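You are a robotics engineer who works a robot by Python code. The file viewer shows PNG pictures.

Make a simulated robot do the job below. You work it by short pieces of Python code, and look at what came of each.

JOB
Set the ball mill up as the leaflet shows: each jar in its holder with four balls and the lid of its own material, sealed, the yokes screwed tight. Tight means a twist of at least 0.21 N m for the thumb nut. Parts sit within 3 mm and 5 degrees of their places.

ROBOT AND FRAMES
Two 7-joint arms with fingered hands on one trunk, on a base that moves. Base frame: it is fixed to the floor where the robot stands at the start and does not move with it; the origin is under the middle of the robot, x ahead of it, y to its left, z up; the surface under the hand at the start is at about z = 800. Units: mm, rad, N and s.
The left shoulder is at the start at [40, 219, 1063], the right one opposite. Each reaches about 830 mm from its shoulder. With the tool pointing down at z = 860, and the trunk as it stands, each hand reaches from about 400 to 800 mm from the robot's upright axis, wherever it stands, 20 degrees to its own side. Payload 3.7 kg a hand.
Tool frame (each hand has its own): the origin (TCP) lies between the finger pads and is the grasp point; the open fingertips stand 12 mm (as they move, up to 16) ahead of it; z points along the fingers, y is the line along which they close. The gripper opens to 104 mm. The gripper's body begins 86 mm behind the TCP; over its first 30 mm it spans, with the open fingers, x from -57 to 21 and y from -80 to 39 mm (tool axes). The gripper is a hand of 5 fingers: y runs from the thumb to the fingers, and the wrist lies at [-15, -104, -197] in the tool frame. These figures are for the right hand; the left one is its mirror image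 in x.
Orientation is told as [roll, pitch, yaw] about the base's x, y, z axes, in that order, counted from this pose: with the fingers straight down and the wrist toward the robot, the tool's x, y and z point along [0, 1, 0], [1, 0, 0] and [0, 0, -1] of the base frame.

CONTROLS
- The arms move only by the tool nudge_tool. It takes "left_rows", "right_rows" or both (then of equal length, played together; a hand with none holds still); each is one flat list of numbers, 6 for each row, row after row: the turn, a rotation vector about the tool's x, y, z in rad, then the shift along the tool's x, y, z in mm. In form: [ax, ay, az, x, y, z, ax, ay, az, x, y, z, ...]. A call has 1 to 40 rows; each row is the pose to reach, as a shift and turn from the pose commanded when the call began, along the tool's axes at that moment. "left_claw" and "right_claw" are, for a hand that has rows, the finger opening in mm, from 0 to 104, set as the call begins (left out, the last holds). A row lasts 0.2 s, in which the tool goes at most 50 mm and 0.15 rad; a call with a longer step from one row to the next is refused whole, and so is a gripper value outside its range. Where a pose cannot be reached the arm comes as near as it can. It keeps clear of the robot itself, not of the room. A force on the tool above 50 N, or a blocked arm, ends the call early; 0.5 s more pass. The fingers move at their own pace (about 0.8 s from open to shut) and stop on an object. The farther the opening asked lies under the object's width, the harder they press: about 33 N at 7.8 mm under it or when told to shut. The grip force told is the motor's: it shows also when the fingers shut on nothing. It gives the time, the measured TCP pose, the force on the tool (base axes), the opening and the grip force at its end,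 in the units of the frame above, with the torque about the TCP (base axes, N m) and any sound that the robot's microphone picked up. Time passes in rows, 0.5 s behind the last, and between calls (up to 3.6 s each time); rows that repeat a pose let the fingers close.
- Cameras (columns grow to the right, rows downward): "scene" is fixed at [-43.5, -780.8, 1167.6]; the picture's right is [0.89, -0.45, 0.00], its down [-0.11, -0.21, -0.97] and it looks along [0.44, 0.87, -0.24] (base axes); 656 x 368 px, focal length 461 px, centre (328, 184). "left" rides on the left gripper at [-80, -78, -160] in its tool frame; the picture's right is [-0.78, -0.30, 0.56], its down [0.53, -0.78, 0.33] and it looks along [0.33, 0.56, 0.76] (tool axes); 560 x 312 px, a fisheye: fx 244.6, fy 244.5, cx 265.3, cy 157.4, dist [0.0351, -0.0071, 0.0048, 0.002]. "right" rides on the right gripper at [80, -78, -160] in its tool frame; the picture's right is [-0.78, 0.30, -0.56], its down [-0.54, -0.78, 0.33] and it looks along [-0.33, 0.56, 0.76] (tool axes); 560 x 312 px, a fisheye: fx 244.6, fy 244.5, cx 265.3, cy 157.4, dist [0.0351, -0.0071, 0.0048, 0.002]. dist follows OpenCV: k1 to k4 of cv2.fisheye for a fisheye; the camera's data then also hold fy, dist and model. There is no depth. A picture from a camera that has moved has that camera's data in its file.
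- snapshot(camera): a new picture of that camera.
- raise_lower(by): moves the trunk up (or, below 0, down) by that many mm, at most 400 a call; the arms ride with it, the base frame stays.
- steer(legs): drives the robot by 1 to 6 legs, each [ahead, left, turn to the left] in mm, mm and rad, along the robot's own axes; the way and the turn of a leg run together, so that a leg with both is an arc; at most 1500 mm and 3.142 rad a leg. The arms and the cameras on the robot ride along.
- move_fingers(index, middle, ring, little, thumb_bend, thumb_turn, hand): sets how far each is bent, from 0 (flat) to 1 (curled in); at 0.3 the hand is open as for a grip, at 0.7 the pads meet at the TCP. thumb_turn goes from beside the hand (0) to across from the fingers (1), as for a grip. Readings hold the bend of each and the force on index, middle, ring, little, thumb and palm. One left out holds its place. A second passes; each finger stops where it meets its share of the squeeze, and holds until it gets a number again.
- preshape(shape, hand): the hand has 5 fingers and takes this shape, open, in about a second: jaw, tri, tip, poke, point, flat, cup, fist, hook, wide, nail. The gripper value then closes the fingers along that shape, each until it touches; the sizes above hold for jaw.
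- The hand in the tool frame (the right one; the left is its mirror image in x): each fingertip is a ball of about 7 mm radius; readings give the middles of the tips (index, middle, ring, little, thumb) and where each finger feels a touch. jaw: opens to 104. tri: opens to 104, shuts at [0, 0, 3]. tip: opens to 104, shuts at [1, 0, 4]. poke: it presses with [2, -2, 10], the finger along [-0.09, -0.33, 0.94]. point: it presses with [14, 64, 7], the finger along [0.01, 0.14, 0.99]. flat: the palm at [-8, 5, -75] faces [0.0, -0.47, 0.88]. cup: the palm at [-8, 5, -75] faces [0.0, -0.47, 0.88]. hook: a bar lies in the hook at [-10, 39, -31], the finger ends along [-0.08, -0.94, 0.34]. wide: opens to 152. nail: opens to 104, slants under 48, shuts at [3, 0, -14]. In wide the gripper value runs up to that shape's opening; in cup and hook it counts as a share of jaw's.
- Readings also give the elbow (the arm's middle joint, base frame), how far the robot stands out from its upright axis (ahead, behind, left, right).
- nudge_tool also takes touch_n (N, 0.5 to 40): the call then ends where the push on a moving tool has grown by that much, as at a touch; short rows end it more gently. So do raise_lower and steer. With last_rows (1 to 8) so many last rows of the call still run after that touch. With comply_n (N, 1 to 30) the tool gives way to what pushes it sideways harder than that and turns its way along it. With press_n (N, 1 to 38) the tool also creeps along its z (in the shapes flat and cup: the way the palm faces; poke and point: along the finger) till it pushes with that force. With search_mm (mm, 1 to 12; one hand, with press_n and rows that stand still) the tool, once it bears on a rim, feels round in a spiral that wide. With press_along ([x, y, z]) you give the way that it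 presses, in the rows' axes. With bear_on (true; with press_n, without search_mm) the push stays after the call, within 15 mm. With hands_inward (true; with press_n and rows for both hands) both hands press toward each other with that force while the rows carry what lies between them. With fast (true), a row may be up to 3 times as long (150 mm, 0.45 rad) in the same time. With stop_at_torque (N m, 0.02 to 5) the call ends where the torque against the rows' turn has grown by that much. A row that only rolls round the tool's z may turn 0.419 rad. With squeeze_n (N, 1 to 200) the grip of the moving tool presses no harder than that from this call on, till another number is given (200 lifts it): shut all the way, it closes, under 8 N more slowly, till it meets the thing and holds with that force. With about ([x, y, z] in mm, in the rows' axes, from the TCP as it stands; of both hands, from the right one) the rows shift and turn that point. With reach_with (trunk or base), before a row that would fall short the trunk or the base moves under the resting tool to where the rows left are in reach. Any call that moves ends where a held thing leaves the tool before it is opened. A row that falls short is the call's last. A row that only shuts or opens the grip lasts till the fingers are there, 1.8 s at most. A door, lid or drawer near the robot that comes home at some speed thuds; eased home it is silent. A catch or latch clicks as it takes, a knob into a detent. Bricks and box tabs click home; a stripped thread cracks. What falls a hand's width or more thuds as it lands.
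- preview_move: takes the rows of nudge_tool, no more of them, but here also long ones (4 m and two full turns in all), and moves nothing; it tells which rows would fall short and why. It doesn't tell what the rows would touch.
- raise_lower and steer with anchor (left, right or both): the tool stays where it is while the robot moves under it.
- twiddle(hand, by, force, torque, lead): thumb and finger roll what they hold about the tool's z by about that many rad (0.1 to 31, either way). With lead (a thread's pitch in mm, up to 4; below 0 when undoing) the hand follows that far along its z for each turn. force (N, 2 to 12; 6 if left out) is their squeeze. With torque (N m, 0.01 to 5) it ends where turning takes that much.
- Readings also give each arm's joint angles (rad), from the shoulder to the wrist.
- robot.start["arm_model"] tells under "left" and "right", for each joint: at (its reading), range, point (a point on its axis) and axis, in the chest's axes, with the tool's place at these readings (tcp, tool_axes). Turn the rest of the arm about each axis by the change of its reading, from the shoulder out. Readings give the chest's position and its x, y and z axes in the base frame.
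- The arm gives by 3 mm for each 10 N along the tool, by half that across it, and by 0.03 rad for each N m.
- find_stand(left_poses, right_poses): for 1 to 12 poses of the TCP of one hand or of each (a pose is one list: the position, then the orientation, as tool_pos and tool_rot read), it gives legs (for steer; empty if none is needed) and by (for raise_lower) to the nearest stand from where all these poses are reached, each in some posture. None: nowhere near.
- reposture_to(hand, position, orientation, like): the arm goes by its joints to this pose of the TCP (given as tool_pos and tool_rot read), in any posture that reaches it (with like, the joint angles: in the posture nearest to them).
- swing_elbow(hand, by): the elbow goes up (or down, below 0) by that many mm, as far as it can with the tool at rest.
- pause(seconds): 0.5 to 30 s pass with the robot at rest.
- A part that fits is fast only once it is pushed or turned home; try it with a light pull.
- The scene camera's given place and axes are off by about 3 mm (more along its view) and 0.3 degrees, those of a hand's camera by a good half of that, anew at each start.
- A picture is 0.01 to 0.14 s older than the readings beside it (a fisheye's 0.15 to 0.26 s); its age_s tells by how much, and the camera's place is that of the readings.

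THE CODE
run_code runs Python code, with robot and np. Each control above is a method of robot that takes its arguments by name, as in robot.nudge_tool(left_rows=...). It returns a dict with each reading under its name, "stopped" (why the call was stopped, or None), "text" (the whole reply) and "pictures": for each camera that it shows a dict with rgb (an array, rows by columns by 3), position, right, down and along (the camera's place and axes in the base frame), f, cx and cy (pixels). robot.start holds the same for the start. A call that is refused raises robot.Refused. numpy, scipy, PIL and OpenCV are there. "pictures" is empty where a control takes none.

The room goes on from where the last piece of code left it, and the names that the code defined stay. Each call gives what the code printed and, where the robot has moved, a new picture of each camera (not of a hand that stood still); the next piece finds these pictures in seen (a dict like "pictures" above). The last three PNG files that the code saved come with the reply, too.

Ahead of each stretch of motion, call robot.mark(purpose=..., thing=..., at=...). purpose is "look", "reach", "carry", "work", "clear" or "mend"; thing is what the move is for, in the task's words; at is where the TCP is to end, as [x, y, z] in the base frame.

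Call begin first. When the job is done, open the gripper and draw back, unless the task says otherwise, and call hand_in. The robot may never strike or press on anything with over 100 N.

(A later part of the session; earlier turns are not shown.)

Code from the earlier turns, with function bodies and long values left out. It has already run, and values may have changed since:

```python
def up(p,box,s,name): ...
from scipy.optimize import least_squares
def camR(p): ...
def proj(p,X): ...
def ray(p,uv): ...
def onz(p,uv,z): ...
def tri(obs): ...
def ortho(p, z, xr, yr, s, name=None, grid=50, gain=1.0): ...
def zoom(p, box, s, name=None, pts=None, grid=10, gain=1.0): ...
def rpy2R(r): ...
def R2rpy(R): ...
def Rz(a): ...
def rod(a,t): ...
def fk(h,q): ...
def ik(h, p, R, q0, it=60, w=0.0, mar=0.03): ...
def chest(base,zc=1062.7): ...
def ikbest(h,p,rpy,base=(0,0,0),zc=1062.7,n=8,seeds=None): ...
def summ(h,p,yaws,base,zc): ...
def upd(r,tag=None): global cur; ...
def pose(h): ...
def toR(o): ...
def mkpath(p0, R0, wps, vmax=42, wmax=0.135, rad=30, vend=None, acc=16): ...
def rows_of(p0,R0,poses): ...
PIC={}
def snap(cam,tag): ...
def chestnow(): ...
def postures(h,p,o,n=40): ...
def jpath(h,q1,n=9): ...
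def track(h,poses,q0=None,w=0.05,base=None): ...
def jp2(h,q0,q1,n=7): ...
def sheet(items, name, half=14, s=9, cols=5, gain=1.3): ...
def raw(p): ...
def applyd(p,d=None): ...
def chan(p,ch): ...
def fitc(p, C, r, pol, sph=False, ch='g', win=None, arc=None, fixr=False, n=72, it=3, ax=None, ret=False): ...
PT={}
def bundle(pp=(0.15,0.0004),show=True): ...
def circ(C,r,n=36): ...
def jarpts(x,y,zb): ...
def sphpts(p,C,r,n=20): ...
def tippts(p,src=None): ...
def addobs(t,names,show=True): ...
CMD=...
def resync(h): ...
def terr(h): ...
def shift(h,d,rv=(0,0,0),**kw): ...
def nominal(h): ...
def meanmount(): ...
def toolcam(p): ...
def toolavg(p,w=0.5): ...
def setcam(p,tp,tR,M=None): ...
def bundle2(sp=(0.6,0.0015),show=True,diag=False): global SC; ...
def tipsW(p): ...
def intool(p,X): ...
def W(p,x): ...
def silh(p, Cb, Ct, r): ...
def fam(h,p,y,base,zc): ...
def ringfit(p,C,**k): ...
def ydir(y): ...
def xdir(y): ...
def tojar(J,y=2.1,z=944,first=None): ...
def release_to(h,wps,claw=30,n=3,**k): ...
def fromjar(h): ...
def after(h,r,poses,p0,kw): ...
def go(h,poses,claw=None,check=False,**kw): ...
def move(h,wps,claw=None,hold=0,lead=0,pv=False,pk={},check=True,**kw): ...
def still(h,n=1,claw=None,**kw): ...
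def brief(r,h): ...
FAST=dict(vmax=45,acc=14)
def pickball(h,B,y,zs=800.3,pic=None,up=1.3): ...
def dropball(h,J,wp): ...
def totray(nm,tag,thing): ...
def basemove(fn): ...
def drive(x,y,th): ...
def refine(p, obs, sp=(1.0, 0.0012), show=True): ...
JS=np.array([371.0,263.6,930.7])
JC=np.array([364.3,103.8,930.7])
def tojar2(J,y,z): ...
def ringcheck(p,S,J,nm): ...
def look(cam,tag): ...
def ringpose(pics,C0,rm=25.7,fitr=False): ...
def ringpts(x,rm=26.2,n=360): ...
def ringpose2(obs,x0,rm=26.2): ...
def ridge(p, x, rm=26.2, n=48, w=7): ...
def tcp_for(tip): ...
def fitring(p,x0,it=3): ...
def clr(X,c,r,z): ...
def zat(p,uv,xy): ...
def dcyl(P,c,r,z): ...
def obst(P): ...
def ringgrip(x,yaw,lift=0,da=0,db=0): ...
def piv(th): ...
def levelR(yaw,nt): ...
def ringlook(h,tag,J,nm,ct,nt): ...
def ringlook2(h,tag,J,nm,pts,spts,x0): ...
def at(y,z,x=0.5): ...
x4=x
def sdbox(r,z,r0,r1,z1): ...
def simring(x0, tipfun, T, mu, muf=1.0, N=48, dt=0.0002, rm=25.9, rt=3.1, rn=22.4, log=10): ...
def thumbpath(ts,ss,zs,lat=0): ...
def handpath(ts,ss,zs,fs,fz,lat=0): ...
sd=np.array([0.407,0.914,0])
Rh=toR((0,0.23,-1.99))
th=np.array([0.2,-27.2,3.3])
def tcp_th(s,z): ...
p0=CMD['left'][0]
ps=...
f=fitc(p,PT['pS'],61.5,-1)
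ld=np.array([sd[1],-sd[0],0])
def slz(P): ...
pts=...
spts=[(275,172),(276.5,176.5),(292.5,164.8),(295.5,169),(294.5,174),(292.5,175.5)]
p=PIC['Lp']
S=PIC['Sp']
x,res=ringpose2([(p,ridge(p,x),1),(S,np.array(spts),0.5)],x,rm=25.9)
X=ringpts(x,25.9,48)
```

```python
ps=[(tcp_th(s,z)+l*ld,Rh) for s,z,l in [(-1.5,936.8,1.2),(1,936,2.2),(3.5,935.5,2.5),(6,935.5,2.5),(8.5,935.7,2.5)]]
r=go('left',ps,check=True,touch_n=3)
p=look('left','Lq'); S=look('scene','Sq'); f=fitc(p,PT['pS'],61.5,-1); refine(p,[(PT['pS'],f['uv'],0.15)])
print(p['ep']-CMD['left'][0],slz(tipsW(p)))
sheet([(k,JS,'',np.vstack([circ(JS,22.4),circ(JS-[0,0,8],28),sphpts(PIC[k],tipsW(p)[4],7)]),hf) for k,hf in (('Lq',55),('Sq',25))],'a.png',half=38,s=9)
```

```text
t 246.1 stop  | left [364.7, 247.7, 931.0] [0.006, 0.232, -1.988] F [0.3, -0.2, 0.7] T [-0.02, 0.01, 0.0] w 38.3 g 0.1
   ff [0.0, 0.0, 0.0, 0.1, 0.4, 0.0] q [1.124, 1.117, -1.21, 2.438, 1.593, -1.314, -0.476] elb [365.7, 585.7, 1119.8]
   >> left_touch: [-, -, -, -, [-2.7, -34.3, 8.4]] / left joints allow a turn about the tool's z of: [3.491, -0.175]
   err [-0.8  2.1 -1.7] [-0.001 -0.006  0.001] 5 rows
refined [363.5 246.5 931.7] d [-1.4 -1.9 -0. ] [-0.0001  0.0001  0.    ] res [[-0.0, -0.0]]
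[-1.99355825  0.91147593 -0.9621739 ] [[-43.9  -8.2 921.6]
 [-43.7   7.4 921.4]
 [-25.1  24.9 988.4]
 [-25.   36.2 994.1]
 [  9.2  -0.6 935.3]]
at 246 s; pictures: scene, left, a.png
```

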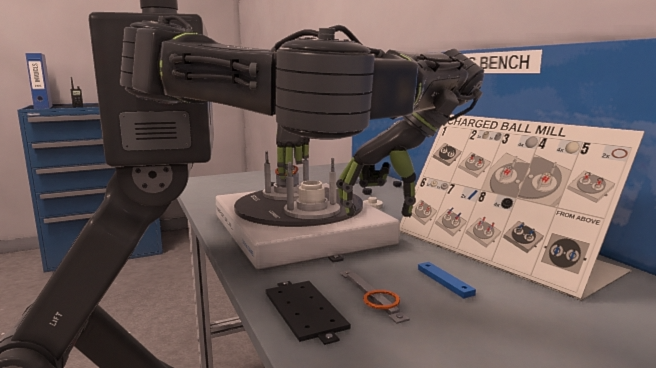

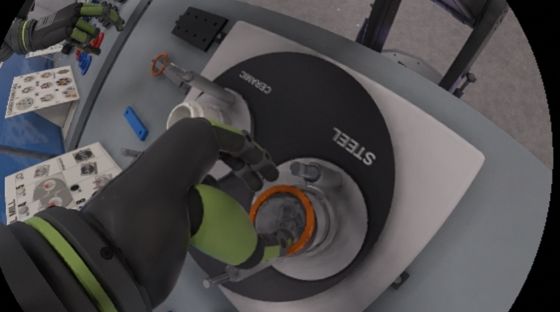

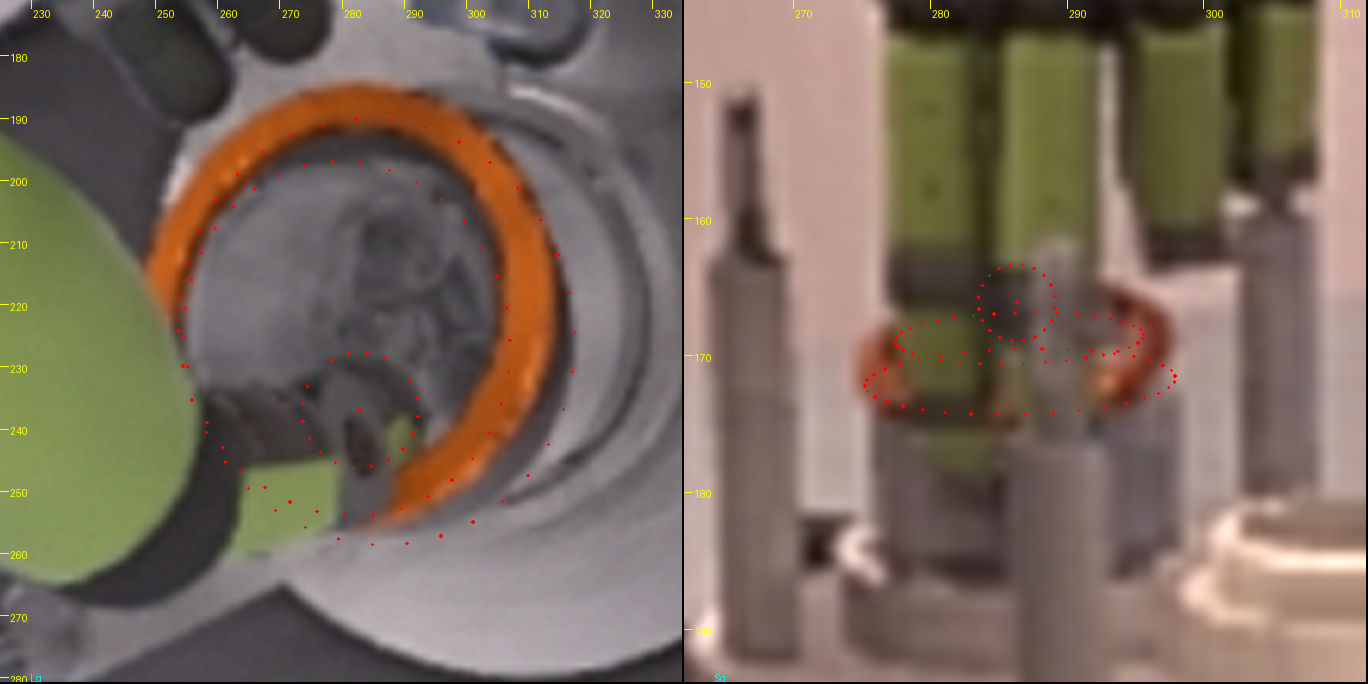

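```python
pts=[(251,215),(256,204),(265,194),(275,189),(285,188),(296,191),(305,200),(309.5,212),(310,225),(306,237),(299,246),(290,252)]
spts=[(275.5,171),(277.5,173.5),(292.5,165.5),(296,168.5),(294,172)]
p=PIC['Lq'];S=PIC['Sq']
x,res=ringpose2([(p,np.array(pts),1),(S,np.array(spts),0.5)],np.array([369,259,930,0.2,-0.1]),rm=25.9); print(x.round(2),np.abs(res).mean(),np.degrees(np.hypot(*x[3:])))
x,res=ringpose2([(p,ridge(p,x),1),(S,np.array(spts),0.5)],x,rm=25.9); print(x.round(2),np.abs(res).mean(),np.degrees(np.hypot(*x[3:])))
X=ringpts(x,25.9,48); print(slz(x[:3])); print(slz(X[::4]).tolist()); print([round(np.hypot(*(q-JS)[:2]),1) for q in X[::4]])
sheet([(k,JS,'',np.vstack([X,sphpts(PIC[k],tipsW(p)[4],7),sphpts(PIC[k],tipsW(p)[0],7),sphpts(PIC[k],tipsW(p)[1],7)]),hf) for k,hf in (('Lq',55),('Sq',25))],'a.png',half=38,s=9)
```

```text
[368.28 260.14 929.27   0.14  -0.17] 0.3304441961358152 12.50920734307971
[368.31 259.84 929.19   0.2   -0.18] 0.1949576106705444 15.465293524516728
[[ -4.5  -0.9 929.2]]
[[5.4, 22.5, 933.9], [15.6, 14.0, 935.8], [20.4, 1.5, 935.9], [18.5, -11.7, 934.2], [10.4, -22.0, 931.2], [-1.6, -26.6, 927.6], [-14.5, -24.4, 924.5], [-24.6, -15.9, 922.6], [-29.4, -3.3, 922.5], [-27.5, 9.8, 924.1], [-19.5, 20.1, 927.2], [-7.4, 24.8, 930.7]]
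[23.2, 21.0, 20.4, 21.9, 24.3, 26.7, 28.3, 29.3, 29.6, 29.2, 28.0, 25.9]
at 246 s; pictures: a.png
```

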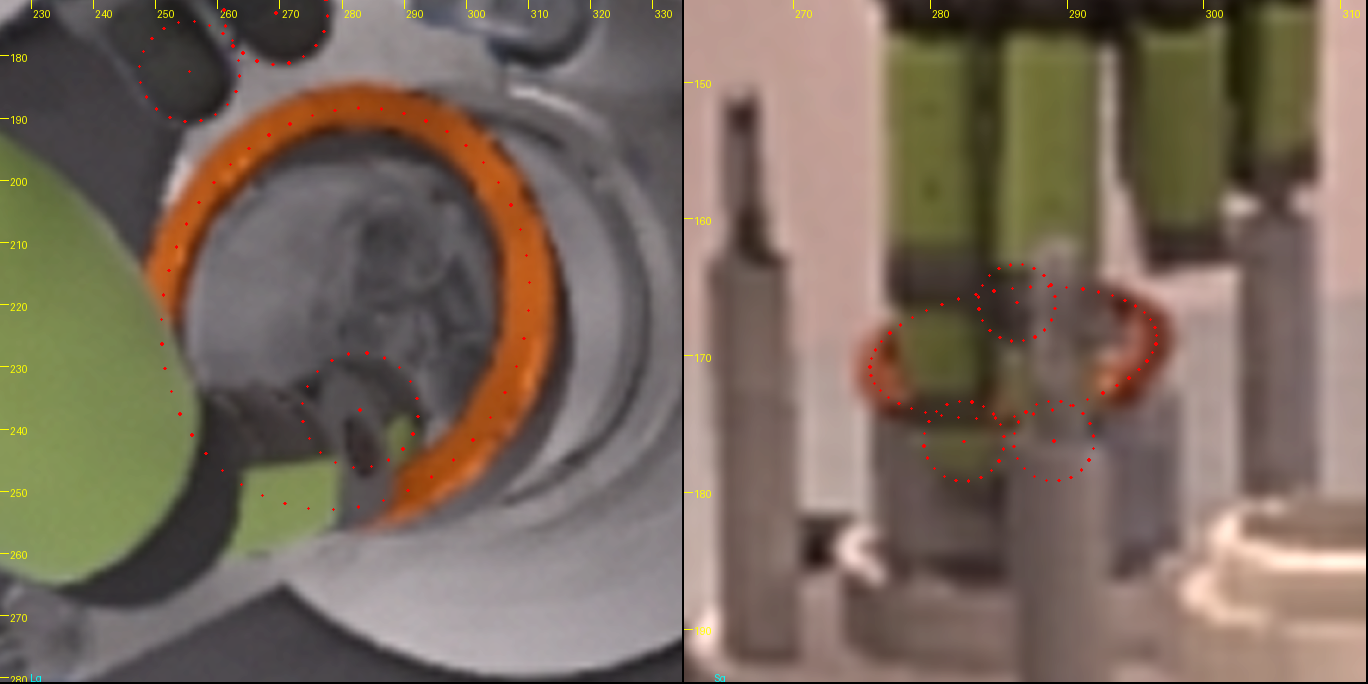

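```python
ps=[(tcp_th(s,z)+l*ld,Rh) for s,z,l in [(9.8,936.3,2.5),(11.1,937,2.5),(12.4,937.7,2.6),(13.7,938.2,2.6),(14.8,938.5,2.6)]]
r=go('left',ps,claw=30.5,check=True,touch_n=2)
p=look('left','Lr'); S=look('scene','Sr'); f=fitc(p,PT['pS'],61.5,-1); refine(p,[(PT['pS'],f['uv'],0.15)])
print(p['ep']-CMD['left'][0],slz(tipsW(p)))
sheet([(k,JS,'',np.vstack([circ(JS-[0,0,4.9],25.9),sphpts(PIC[k],tipsW(p)[4],7)]),hf) for k,hf in (('Lr',55),('Sr',25))],'a.png',half=38,s=9)
```

```text
t 247.6 stop  | left [367.6, 253.5, 935.0] [0.004, 0.232, -1.988] F [-0.9, -2.3, 0.3] T [-0.02, 0.02, 0.01] w 31.0 g 0.0
   ff [0.8, 1.2, 0.1, 0.1, 0.1, 0.1] q [1.124, 1.14, -1.199, 2.433, 1.614, -1.316, -0.503] elb [360.3, 592.1, 1122.8]
   >> left_touch: [[-7.3, 18.3, 6.1], [7.2, 18.2, 6.7], -, -, -] / left joints allow a turn about the tool's z of: [3.491, -0.175]
   err [-0.5  2.2 -0.5] [ 0.    -0.004  0.001] 5 rows
refined [367.3 253.6 934.7] d [-0.6  0.1 -0.2] [0.     0.0001 0.    ] res [[0.0, -0.0]]
[-0.85550239  2.37710188 -0.80009981] [[-32.   -8.4 925.5]
 [-33.7   8.6 925.8]
 [-15.8  25.3 990.4]
 [-16.7  36.2 996.9]
 [ 12.3   1.1 937.4]]
at 248 s; pictures: scene, left, a.png
```

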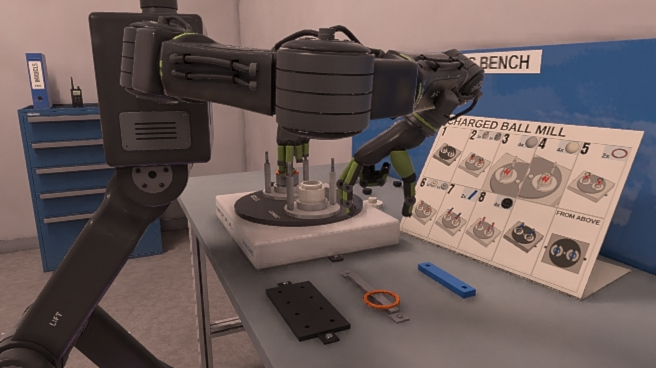

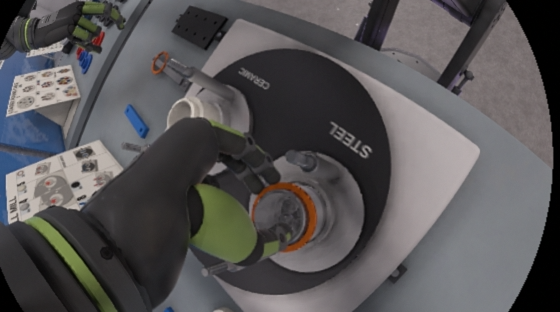

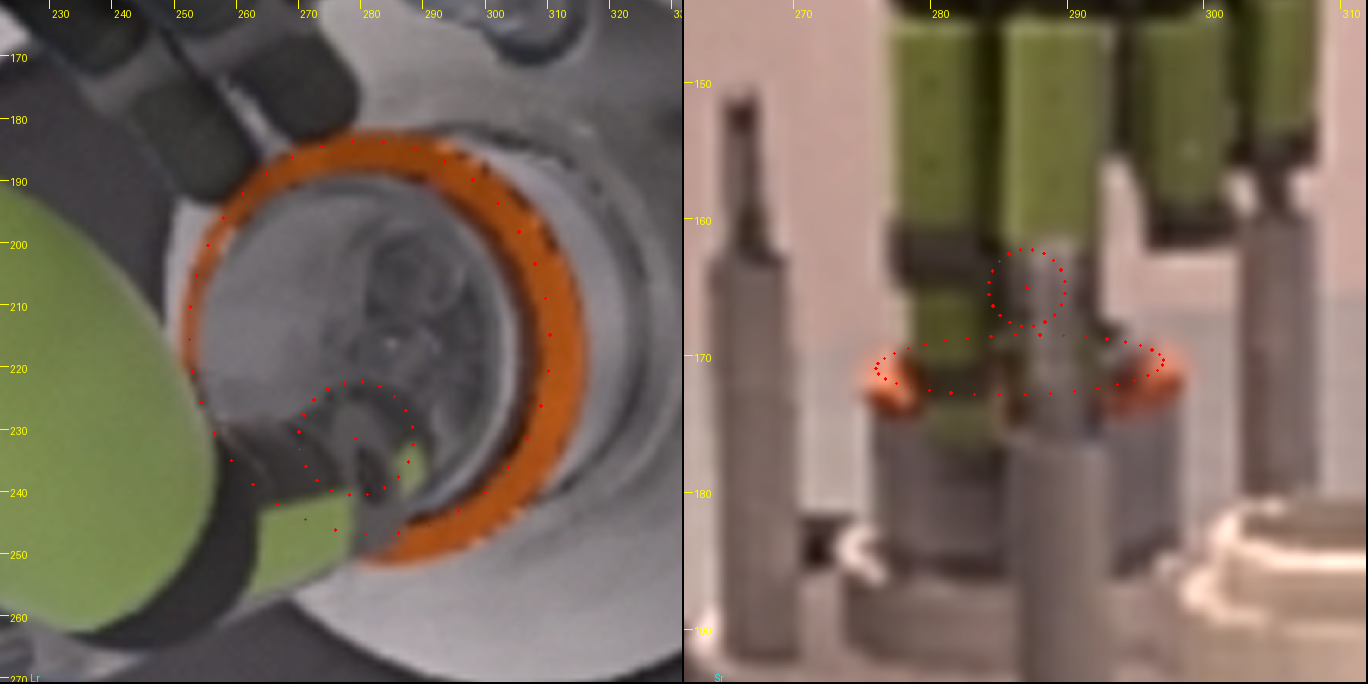

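```python
print({k:np.round(v,1).tolist() for k,v in PT.items()})
p0,R0=CMD['left']
for tgt,yaw in (([623,264,930],-2.0),([623,264,930],-1.7),([722,550,930],-1.4),([722,550,930],-1.0)):
    move('left',[(p0-3*sd+[0,0,3],None),(p0-3*sd+[0,0,40],R0),(np.array([385,262,1025]),-2.0),(np.array([500,tgt[1]*0.3+0.7*264,1025]),None),(np.array(tgt),yaw),(np.array(tgt)-[0,0,115],yaw)],pv=True)
print(FAST)
```

```text
{'bfar': [822.5, 347.9, 807.8], 'bmid': [569.1, 421.0, 807.4], 'cjar': [626.6, 168.3, 852.1], 'clid': [622.2, 263.2, 823.1], 'hC': [364.0, 102.8, 891.8], 'hS': [370.8, 262.4, 892.0], 'hub': [367.9, 183.3, 872.1], 'nutA': [680.3, 385.9, 815.1], 'nutB': [802.7, 248.3, 815.3], 'nutC': [815.9, 421.2, 815.6], 'nutD': [449.1, 602.6, 813.3], 'ring1': [344.6, -138.2, 809.9], 'ring2': [338.4, -214.8, 809.8], 'sCf': [414.4, 100.9, 980.7], 'sb1': [387.2, -325.7, 805.9], 'scr': [339.8, -262.9, 803.4], 'shCf': [414.7, 101.9, 949.9], 'shCn': [314.2, 106.1, 950.6], 'sjar': [593.5, 501.7, 852.9], 'slid': [722.3, 549.0, 821.4], 'y1l': [487.3, -145.0, 810.1], 'y1r': [484.3, -245.2, 810.1], 'y2f': [834.0, 168.4, 810.0], 'y2n': [734.0, 171.0, 810.2], 'pC': [364.5, 103.4, 875.3], 'pS': [371.0, 263.5, 875.3], 'sSn': [321.1, 265.1, 979.2], 'scrL': [376.0, 384.9, 806.7], 'sb2': [490.5, -324.7, 805.5], 'tc1': [203.5, -150.3, 813.1], 'tc2': [202.0, -190.5, 813.5], 'ts1': [244.0, -151.6, 812.9], 'ts2': [242.1, -192.0, 813.1], 'mC': [364.2, 103.9, 930.2], 'th1': [206.0, -109.8, 807.6], 'th2': [245.9, -112.2, 808.8], 'th3': [200.3, -229.9, 805.3], 'th4': [240.6, -231.6, 806.0]}
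14 rows: every row is in reach
left fingertips at the last pose, as now bent (base frame): [[605.0, 250.0, 811.0], [621.0, 243.0, 811.0], [648.0, 262.0, 870.0], [660.0, 258.0, 877.0], [632.0, 287.0, 812.0]]
14 rows: every row is in reach
left fingertips at the last pose, as now bent (base frame): [[611.0, 245.0, 811.0], [628.0, 243.0, 811.0], [648.0, 270.0, 870.0], [660.0, 269.0, 877.0], [626.0, 289.0, 812.0]]
19 rows: left hand would fall short: row 15, 16, 17, 18, 19 (row 15: the arm is stretched; short by 28.0 mm and 0.035 rad; no clear posture reaches the last pose from here; it does with the base 71.0 mm ahead and 71.0 to the left; it does with the tool turned by [0.436, -0.297, 0.0] rad about the base axes; with reach_with the robot looks for a place from which the rows are in reach)
left fingertips at the last pose, as now bent (base frame): [[717.0, 529.0, 811.0], [733.0, 531.0, 811.0], [745.0, 563.0, 870.0], [757.0, 566.0, 877.0], [718.0, 574.0, 812.0]]
19 rows: left hand would fall short: row 18, 19 (row 18: the arm is stretched; short by 13.0 mm and 0.0 rad; the last pose is in reach with the trunk moved by -50.0 mm; with reach_with the robot looks for a place from which the rows are in reach)
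left fingertips at the last pose, as now bent (base frame): [[726.0, 528.0, 811.0], [740.0, 538.0, 811.0], [739.0, 571.0, 870.0], [748.0, 579.0, 877.0], [709.0, 571.0, 812.0]]
{'vmax': 45, 'acc': 14}
at 249 s; pictures: scene
```

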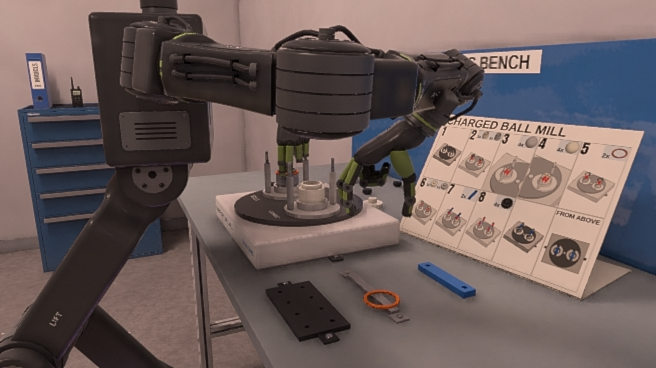

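```python
p0,R0=CMD['left']
robot.mark(purpose='clear',thing='seal ring on the steel jar',at=[372,255,1010])
r=move('left',[(p0-4*sd+[0,0,2],None),(p0-5*sd+[0,0,30],R0),(np.array([372,255,1010]),(0,0.05,-2.0))],pk=dict(vmax=30,acc=7,rad=4,vend=40))
p=look('left','Ls'); f=fitc(p,PT['pS'],61.5,-1); refine(p,[(PT['pS'],f['uv'],0.15)])
robot.mark(purpose='reach',thing='ceramic lid',at=[622,263,900])
r=move('left',[(np.array([400,258,1030]),None),(np.array([540,262,1020]),None),(np.array([622,263,900]),-2.0)],claw=72,pk=FAST)
p=look('left','Lt'); S=look('scene','St')
sheet([('Ls',JS,'',circ(JS-[0,0,4.9],25.9),40),('St',JS,'',circ(JS-[0,0,4.9],25.9),20),('Lt',PT['clid'],'',None,40)],'a.png',half=30,s=9)
```

```text
t 250.6 stop  | left [372.8, 256.3, 1009.6] [-0.001, 0.049, -1.999] F [0.3, -0.8, -0.8] T [0.03, 0.02, 0.04] w 30.2 g 0.1
   ff [0.0, 0.0, 0.0, 0.1, 0.0, 0.0] q [1.197, 1.253, -1.019, 2.37, 1.995, -1.311, -0.665] elb [341.4, 609.5, 1145.2]
   >> left joints allow a turn about the tool's z of: [3.142, -0.349]
   err [ 0.8  1.3 -0.4] [-0.     0.001  0.001] 5 rows
refined [ 372.   257.2 1008.8] d [-0.1  0.4 -0.1] [0.0001 0.     0.    ] res [[0.0, 0.0]]
t 253.7 stop  | left [622.9, 265.9, 901.7] [0.001, 0.003, -2.0] F [0.5, -0.4, 0.4] T [0.06, 0.02, -0.01] w 69.8 g 0.1
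   ff [0.0, 0.0, 0.0, 0.0, 0.0, 0.1] q [1.169, 0.794, -1.121, 1.216, 1.888, -1.501, -1.407] elb [424.8, 500.7, 1094.8]
   >> left joints allow a turn about the tool's z of: [1.745, -4.014]
   err [0.9 2.9 1.7] [ 0.002 -0.002 -0.   ] 10 rows
at 254 s; pictures: scene, left, a.png
```

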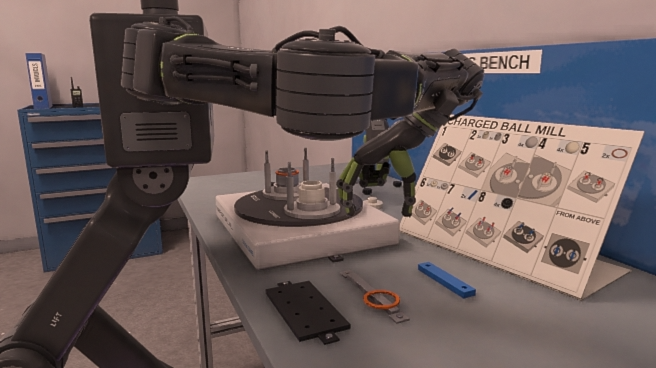

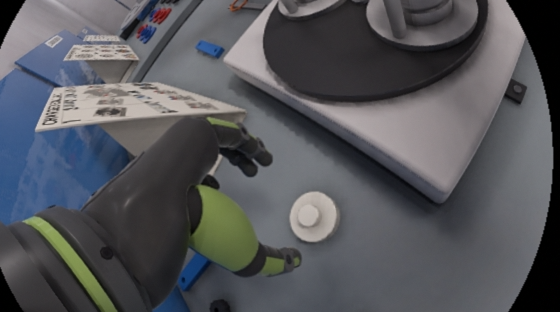

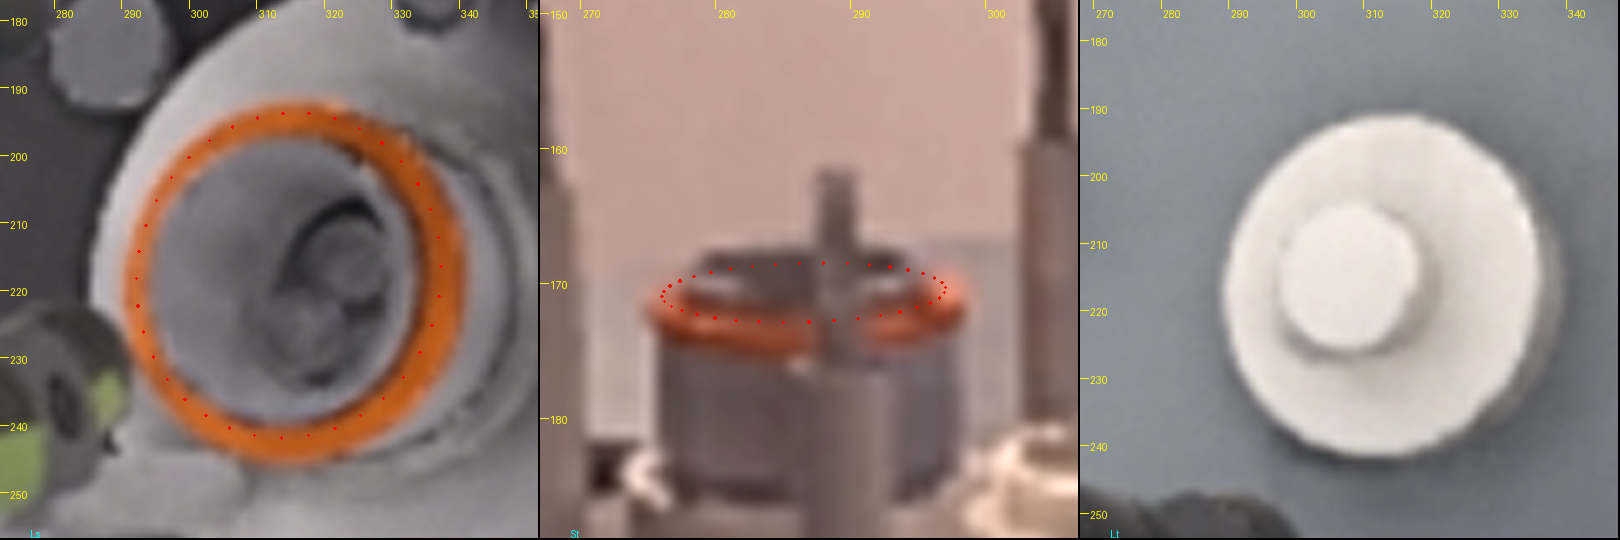

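```python
Rn=look('right','Rn2'); x,res=ringpose2([(Rn,ridge(Rn,np.r_[PT['ring2'],0,0],25.9),1)],np.r_[PT['ring2'],0,0],25.9); print(x.round(2))
u=ridge(Rn,np.r_[PT['ring2'],0,0],25.9); Q=np.array([onz(Rn,q,809.8) for q in u]); s=least_squares(lambda c:np.hypot(*(Q[:,:2]-c[:2]).T)-c[2],[338,-214,26]); print(s.x)
robot.mark(purpose='reach',thing='second seal ring',at=[338.4,-214.8,814.6])
r=move('right',[(np.array([338.4,-214.8,835]),2.5)],pk=dict(vmax=40,acc=12,vend=8))
p=look('right','Ra'); u=ridge(p,np.r_[PT['ring2'],0,0],25.9); Q=np.array([onz(p,q,809.8) for q in u]); s=least_squares(lambda c:np.hypot(*(Q[:,:2]-c[:2]).T)-c[2],[338,-214,26]); print(len(u),s.x,intool(p,np.r_[s.x[:2],809.8]),p['ep'])
sheet([('Ra',PT['ring2'],'',circ(np.r_[s.x[:2],809.8],s.x[2]),50)],'a.png',half=40,s=9)
```

```text
[ 339.21 -215.32  810.65    0.02   -0.  ]
[ 339.17539574 -215.00458584   26.03835348]
t 255.5 stop  | right [336.6, -215.3, 832.9] [-0.004, 0.0, 2.503] F [-0.1, -0.3, 0.0] T [0.0, -0.01, -0.02] w 68.4 g 0.1
   ff [0.0, 0.0, 0.0, 0.0, 0.0, 0.0] q [1.187, 0.984, -1.511, 1.634, 1.895, -1.658, -2.128] elb [162.7, -361.0, 1108.9]
   >> right joints allow a turn about the tool's z of: [1.92, -1.396]
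   err [-1.8 -0.5 -2.1] [ 0.003 -0.002  0.003] 7 rows
48 [ 338.90730048 -214.93261037   26.15295065] [-1.91114626 -2.13982595 22.94602528] [ 336.02270388 -215.26815772  832.74161986]
at 256 s; pictures: scene, right, a.png
```

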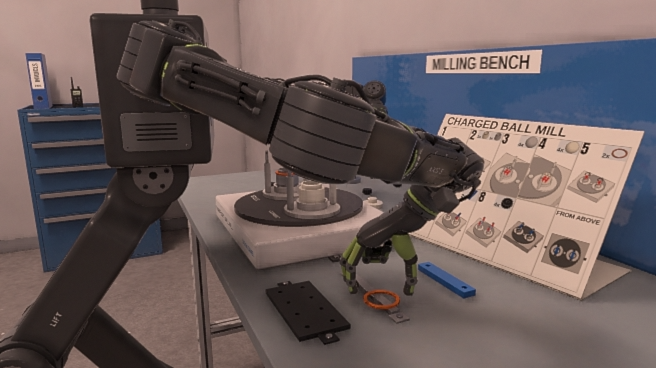

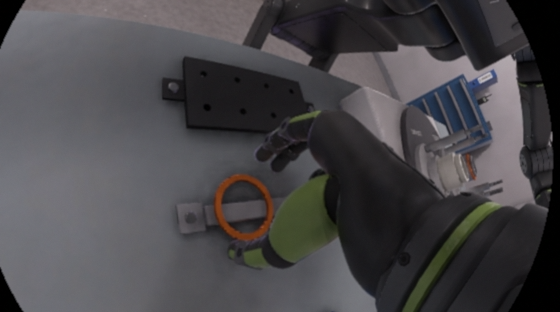

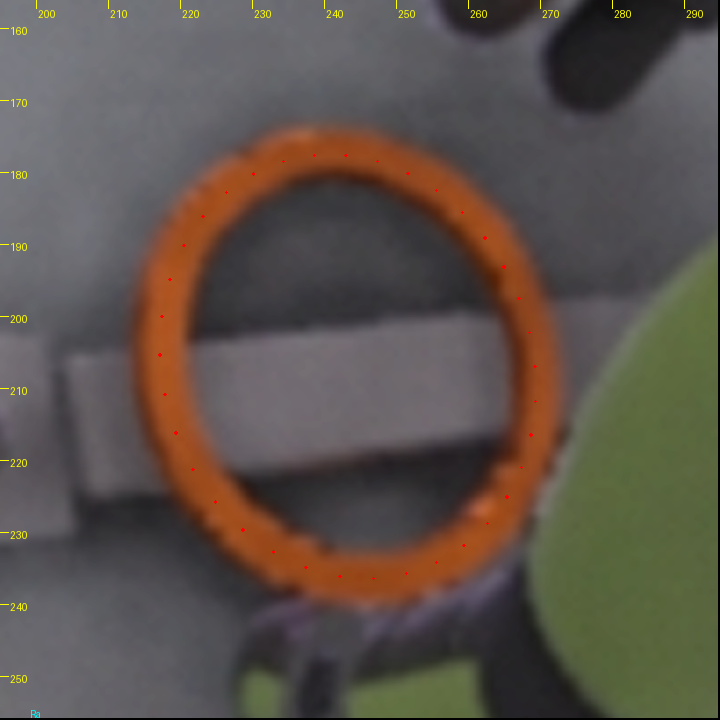

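```python
p0,R0=CMD['right']; q=p0+np.array([2.3,0.7,0])
r=go('right',[(np.r_[q[:2],z],R0) for z in (830,825,821,818,816,814.5,813,811.5,810)],touch_n=2)
print(CMD['right'][0])
p=look('right','Rb'); u=ridge(p,np.r_[338.9,-214.9,809.8,0,0],25.9); Q=np.array([onz(p,q,809.8) for q in u]); s=least_squares(lambda c:np.hypot(*(Q[:,:2]-c[:2]).T)-c[2],[338,-214,26]); print(len(u),s.x,intool(p,np.r_[s.x[:2],809.8]),p['ep'])
sheet([('Rb',PT['ring2'],'',circ(np.r_[s.x[:2],809.8],s.x[2]),50)],'a.png',half=40,s=9)
```

```text
t 257.8 stop stopped in row 9 (right hand): the force on the tool changed by as muc | right [339.5, -214.7, 812.2] [-0.004, -0.002, 2.503] F [-1.3, -0.3, 0.3] T [0.07, 0.0, 0.02] w 68.7 g 0.0
   ff [0.0, 0.9, 0.0, 0.0, 0.1, 0.0] q [1.15, 0.956, -1.517, 1.585, 1.869, -1.632, -2.161] elb [162.1, -356.8, 1096.7]
   >> right_touch: [-, [-11.6, 42.1, 12.2], -, -, -] / right joints allow a turn about the tool's z of: [1.745, -1.396]
   err [-1.2 -0.6  2.2] [ 0.004 -0.001  0.003] 9 rows
[ 340.7 -214.1  812.2]
38 [ 338.81841396 -213.90772283   26.24964945] [-0.89418021  0.59476506  1.86825832] [ 338.76224005 -214.98799481  811.66374618]
at 258 s; pictures: scene, right, a.png
```

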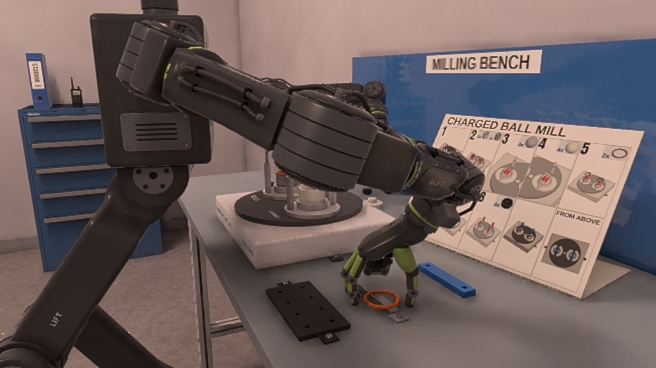

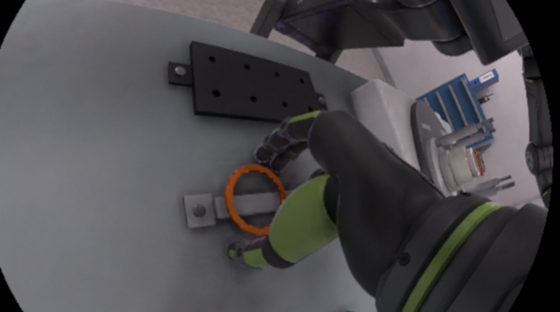

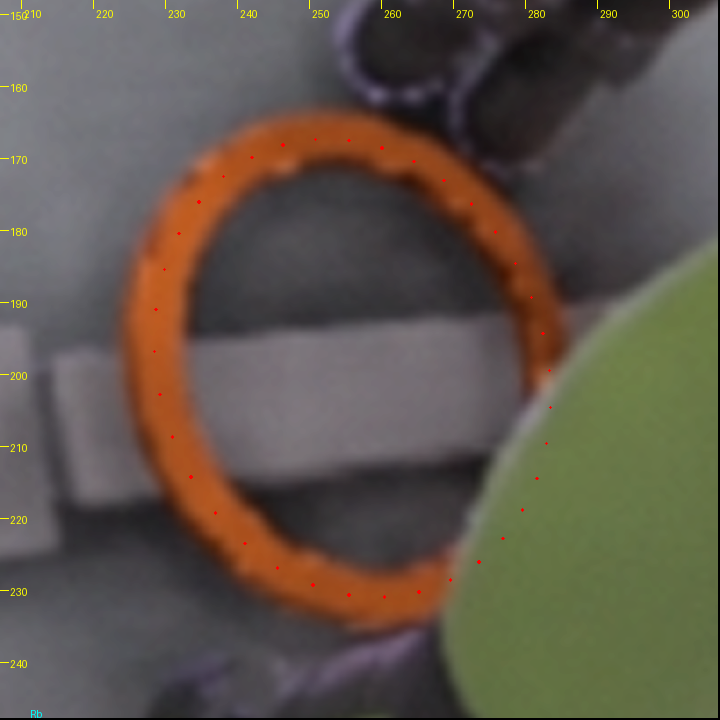

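```python
p0,R0=CMD['right']
r=go('right',[(p0+[0,0,2.1],R0)])
r=still('right',3,claw=40,squeeze_n=4)
p=look('right','Rc'); x0=np.r_[338.9,-214.9,809.8,0,0]; x,res=ringpose2([(p,ridge(p,x0,25.9),1)],x0,25.9); print(x.round(2),intool(p,x[:3]).round(1),np.abs(res).mean())
sheet([('Rc',PT['ring2'],'',ringpts(x,25.9,48),50)],'a.png',half=40,s=9)
print(tojar2(JC,2.1,950))
move('right',[(CMD['right'][0]+[0,0,50],2.5),((345,-120,990),None),((JC[0]-2,JC[1]-25,1020),2.1),((JC[0],JC[1],990),2.1),((JC[0],JC[1],936),2.1)],pv=True)
```

```text
t 258.5 stop  | right [338.6, -216.3, 814.7] [-0.004, 0.0, 2.503] F [0.9, -0.9, 0.1] T [-0.01, -0.01, 0.0] w 68.8 g 0.1
   ff [0.0, 0.0, 0.0, 0.0, 0.0, 0.0] q [1.152, 0.962, -1.515, 1.592, 1.871, -1.634, -2.157] elb [162.5, -359.0, 1099.0]
   >> right joints allow a turn about the tool's z of: [1.745, -1.396]
   err [-2.1 -2.2  0.4] [ 0.003 -0.002  0.003] 1 rows
t 259.8 stop  | right [338.6, -216.2, 814.9] [-0.004, 0.0, 2.503] F [0.0, -0.3, -0.2] T [-0.03, 0.02, -0.01] w 52.3 g 3.8
   ff [1.9, 1.8, 0.1, 0.0, 3.6, 0.0] q [1.152, 0.962, -1.515, 1.592, 1.871, -1.635, -2.157] elb [163.7, -359.2, 1100.6]
   >> right_mean force: [-0.1, -0.19, 0.06] / right_touch: [[7.9, 28.4, 3.5], [-7.8, 28.2, 3.8], -, -, [1.7, -28.9, 3.3]] / right joints allow a turn about the tool's z of: [1.745, -1.396]
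   err [-2.1 -2.1  0.6] [ 0.003 -0.002  0.003] 3 rows
[ 337.14 -212.27  805.94    0.06    0.04] [-2.5  2.3  8.5] 0.21767396283002713
[((350, -40, 1000), None), ((362.3, 88.8, 1018), 2.1), ((364.3, 103.8, 990), 2.1), ((364.3, 103.8, 950), 2.1)]
15 rows: every row is in reach
right fingertips at the last pose, as now bent (base frame): [[337.0, 126.0, 933.0], [352.0, 136.0, 933.0], [386.0, 109.0, 998.0], [396.0, 114.0, 1004.0], [379.0, 72.0, 934.0]]
at 260 s; pictures: scene, right, a.png
```

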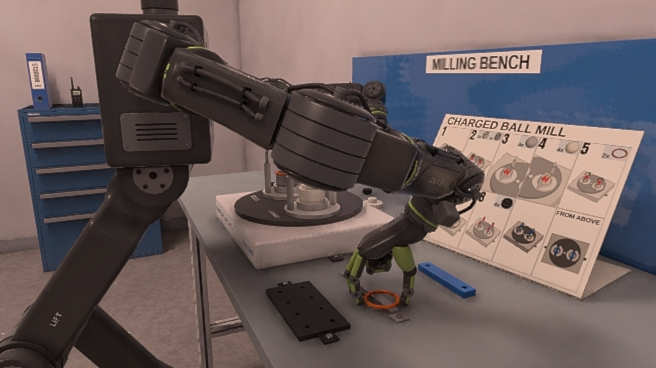

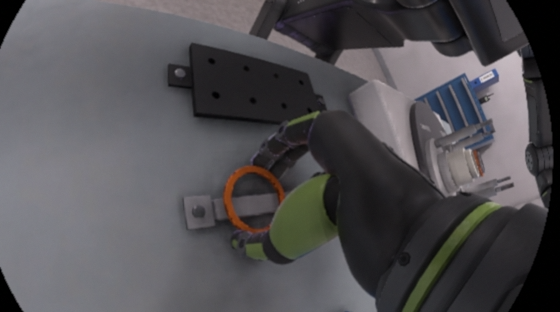

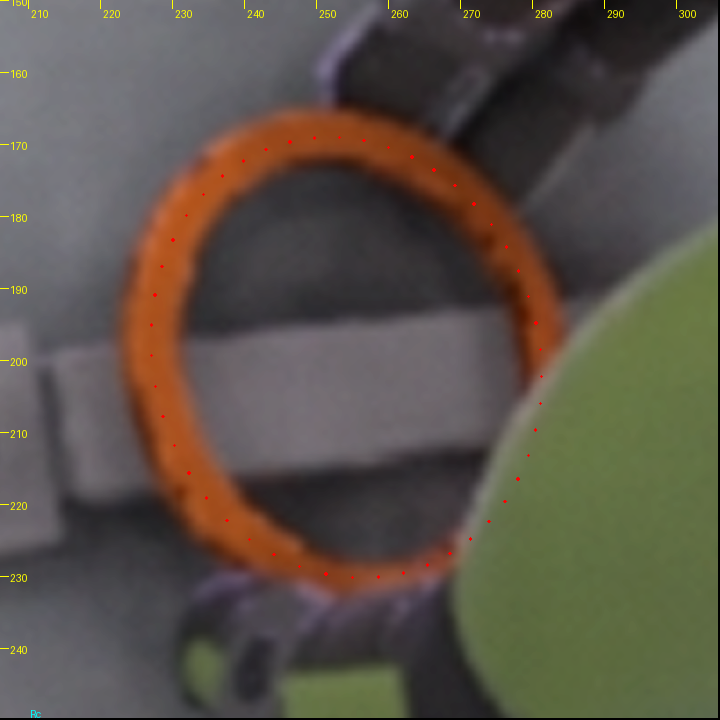

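```python
robot.mark(purpose='carry',thing='second seal ring',at=[JC[0],JC[1],937])
r=move('right',[(CMD['right'][0]+[0,0,50],2.5),((345,-120,990),None),((JC[0]-2,JC[1]-25,1020),2.1),((JC[0],JC[1],990),2.1),((JC[0],JC[1],944),2.1)],pk=dict(vmax=42,acc=12,vend=7))
p=look('right','Rd'); S=look('scene','Sd'); f=fitc(p,PT['pC'],61.5,-1); print(f['C'],f['r'],f['res'],f['n']); refine(p,[(PT['pC'],f['uv'],0.15)])
c=p['ep']+p['eR']@[0.3,-0.6,4]; print(c,JC,p['ep']-CMD['right'][0])
sheet([(k,JC,'',np.vstack([circ(c,25.9),circ(JC,22.4),circ(JC,19.2)]),hf) for k,hf in (('Rd',45),('Sd',22))],'a.png',half=40,s=9)
```

```text
t 263.5 stop  | right [361.0, 104.5, 944.5] [0.0, -0.002, 2.107] F [-0.1, 1.0, -0.4] T [-0.02, 0.02, -0.02] w 52.0 g 3.9
   ff [1.9, 1.9, 0.1, 0.0, 3.6, 0.0] q [1.412, 0.403, -1.504, 1.902, 1.944, -1.211, -0.948] elb [309.0, -251.6, 1130.0]
   >> right_touch: [[7.9, 27.6, 4.4], [-6.3, 28.3, 3.5], -, -, [1.7, -29.9, 3.1]] / right joints allow a turn about the tool's z of: [3.142, -2.618]
   err [-3.3  0.7  0.5] [0.002 0.001 0.007] 16 rows
[363.69353433 103.8045609  875.33166955] 62.01724496356906 0.15152899996854075 0.7083333333333334
refined [361.4 104.1 945.4] d [ 0.8 -0.3 -0.1] [-0.     -0.0001 -0.    ] res [[0.0, 0.0]]
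[361.45342938 103.48530074 941.4383382 ] [364.3 103.8 930.7] [-2.89189457  0.34883923  1.43929588]
at 263 s; pictures: scene, right, a.png
```

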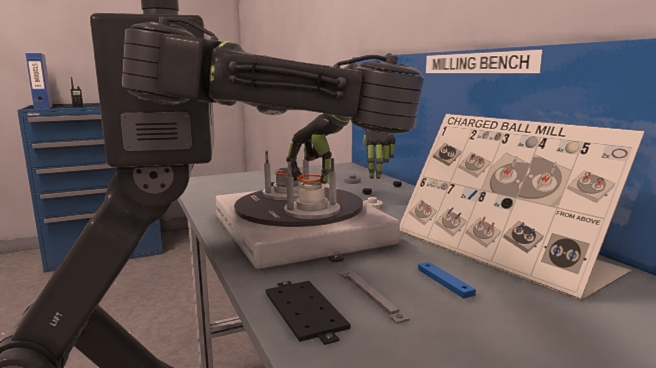

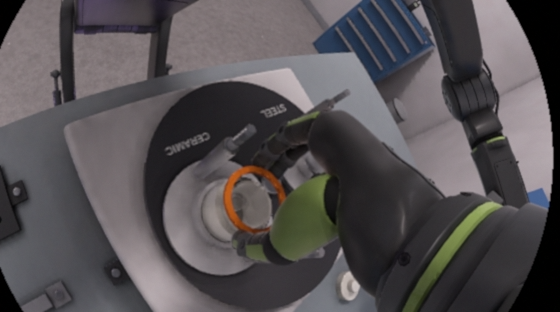

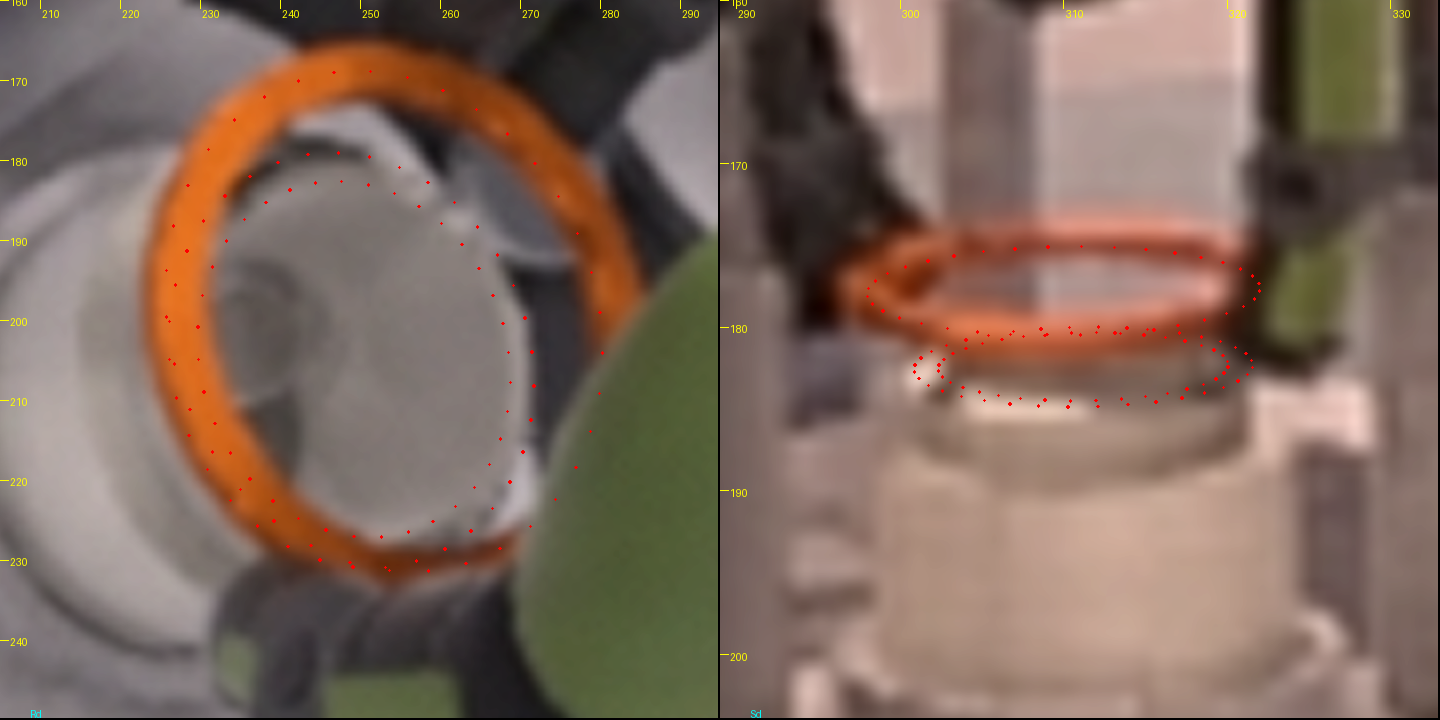

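```python
p=PIC['Rd'];S=PIC['Sd']
x0=np.r_[c,0,0]; u=ridge(p,x0,25.9,n=72); keep=~((u[:,1]>224)&(u[:,0]>237))&~((u[:,0]>252)&(u[:,1]<183)); u=u[keep]; print(len(u))
spts=np.array([(297.7,177.5),(302,175),(310,174.2),(317,174.4),(302,180),(308,180.4),(315,179.6)])
x,res=ringpose2([(p,u,1),(S,spts,0.5)],x0,25.9); print(x.round(2),intool(p,x[:3]).round(1),np.abs(res).mean())
for zz in (940.4,941.4,942.4):
    Q=np.array([onz(p,q,zz) for q in u]); s=least_squares(lambda c:np.hypot(*(Q[:,:2]-c[:2]).T)-c[2],[361,103,26]); print(zz,s.x.round(2),np.abs(s.fun).mean())
sheet([(k,JC,'',np.vstack([ringpts(x,25.9,48),circ(JC,22.4),circ(JC-[0,0,9.5],28),circ(JC-[0,0,9.5],22.4)]),hf) for k,hf in (('Rd',45),('Sd',22))],'a.png',half=40,s=9)
```

```text
35
[362.11 104.49 942.33   0.03  -0.  ] [-0.8 -0.1  3.1] 0.2326759698130675
940.4 [362.78 105.77  26.6 ] 0.2188116944192633
941.4 [362.62 105.1   26.44] 0.21749145755629806
942.4 [362.45 104.43  26.28] 0.2161712199903383
at 263 s; pictures: a.png
```

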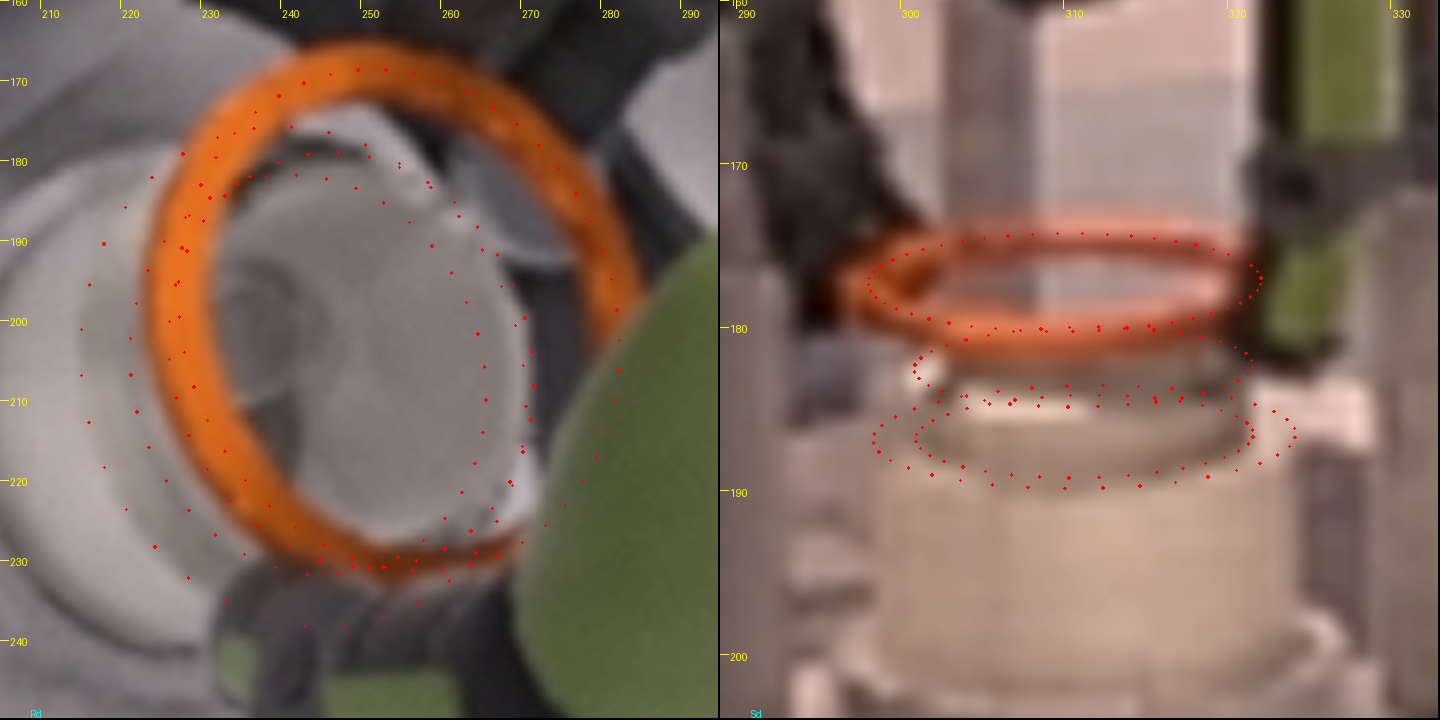

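```python
p0,R0=CMD['right']; d=np.array([2.3,-0.6,0])
r=go('right',[(p0+d*0.7+[0,0,-2.5],R0),(p0+d+[0,0,-5],R0),(p0+d+[0,0,-6.8],R0)])
p=look('right','Re'); S=look('scene','Se'); f=fitc(p,PT['pC'],61.5,-1); refine(p,[(PT['pC'],f['uv'],0.15)])
c=p['ep']+p['eR']@[-0.8,-0.1,3.1]; print(c,JC,p['ep']-CMD['right'][0])
x0=np.r_[c,0.03,0]
sheet([(k,JC,'',np.vstack([ringpts(x0,25.9,48),circ(JC,22.4),circ(JC-[0,0,9.5],28)]),hf) for k,hf in (('Re',45),('Se',22))],'a.png',half=40,s=9)
```

```text
t 265.0 stop  | right [363.1, 102.1, 938.0] [0.0, -0.002, 2.107] F [0.5, 0.4, 0.2] T [0.0, -0.02, 0.03] w 52.0 g 4.2
   ff [1.8, 1.9, 0.0, 0.1, 3.7, 0.0] q [1.398, 0.403, -1.511, 1.892, 1.932, -1.21, -0.963] elb [310.4, -248.3, 1127.6]
   >> right_touch: [[7.8, 28.4, 3.9], [-7.3, 28.3, 3.2], -, -, [1.0, -28.9, 2.7]] / right joints allow a turn about the tool's z of: [3.142, -2.618]
   err [-3.5 -1.1  0.8] [0.002 0.001 0.007] 3 rows
refined [363.2 103.  938.7] d [0.2 0.6 0.3] [ 0.0001 -0.      0.    ] res [[0.0, -0.0]]
[363.90506074 103.32239093 935.61205554] [364.3 103.8 930.7] [-3.43073748 -0.20412262  1.51237647]
at 265 s; pictures: scene, right, a.png
```

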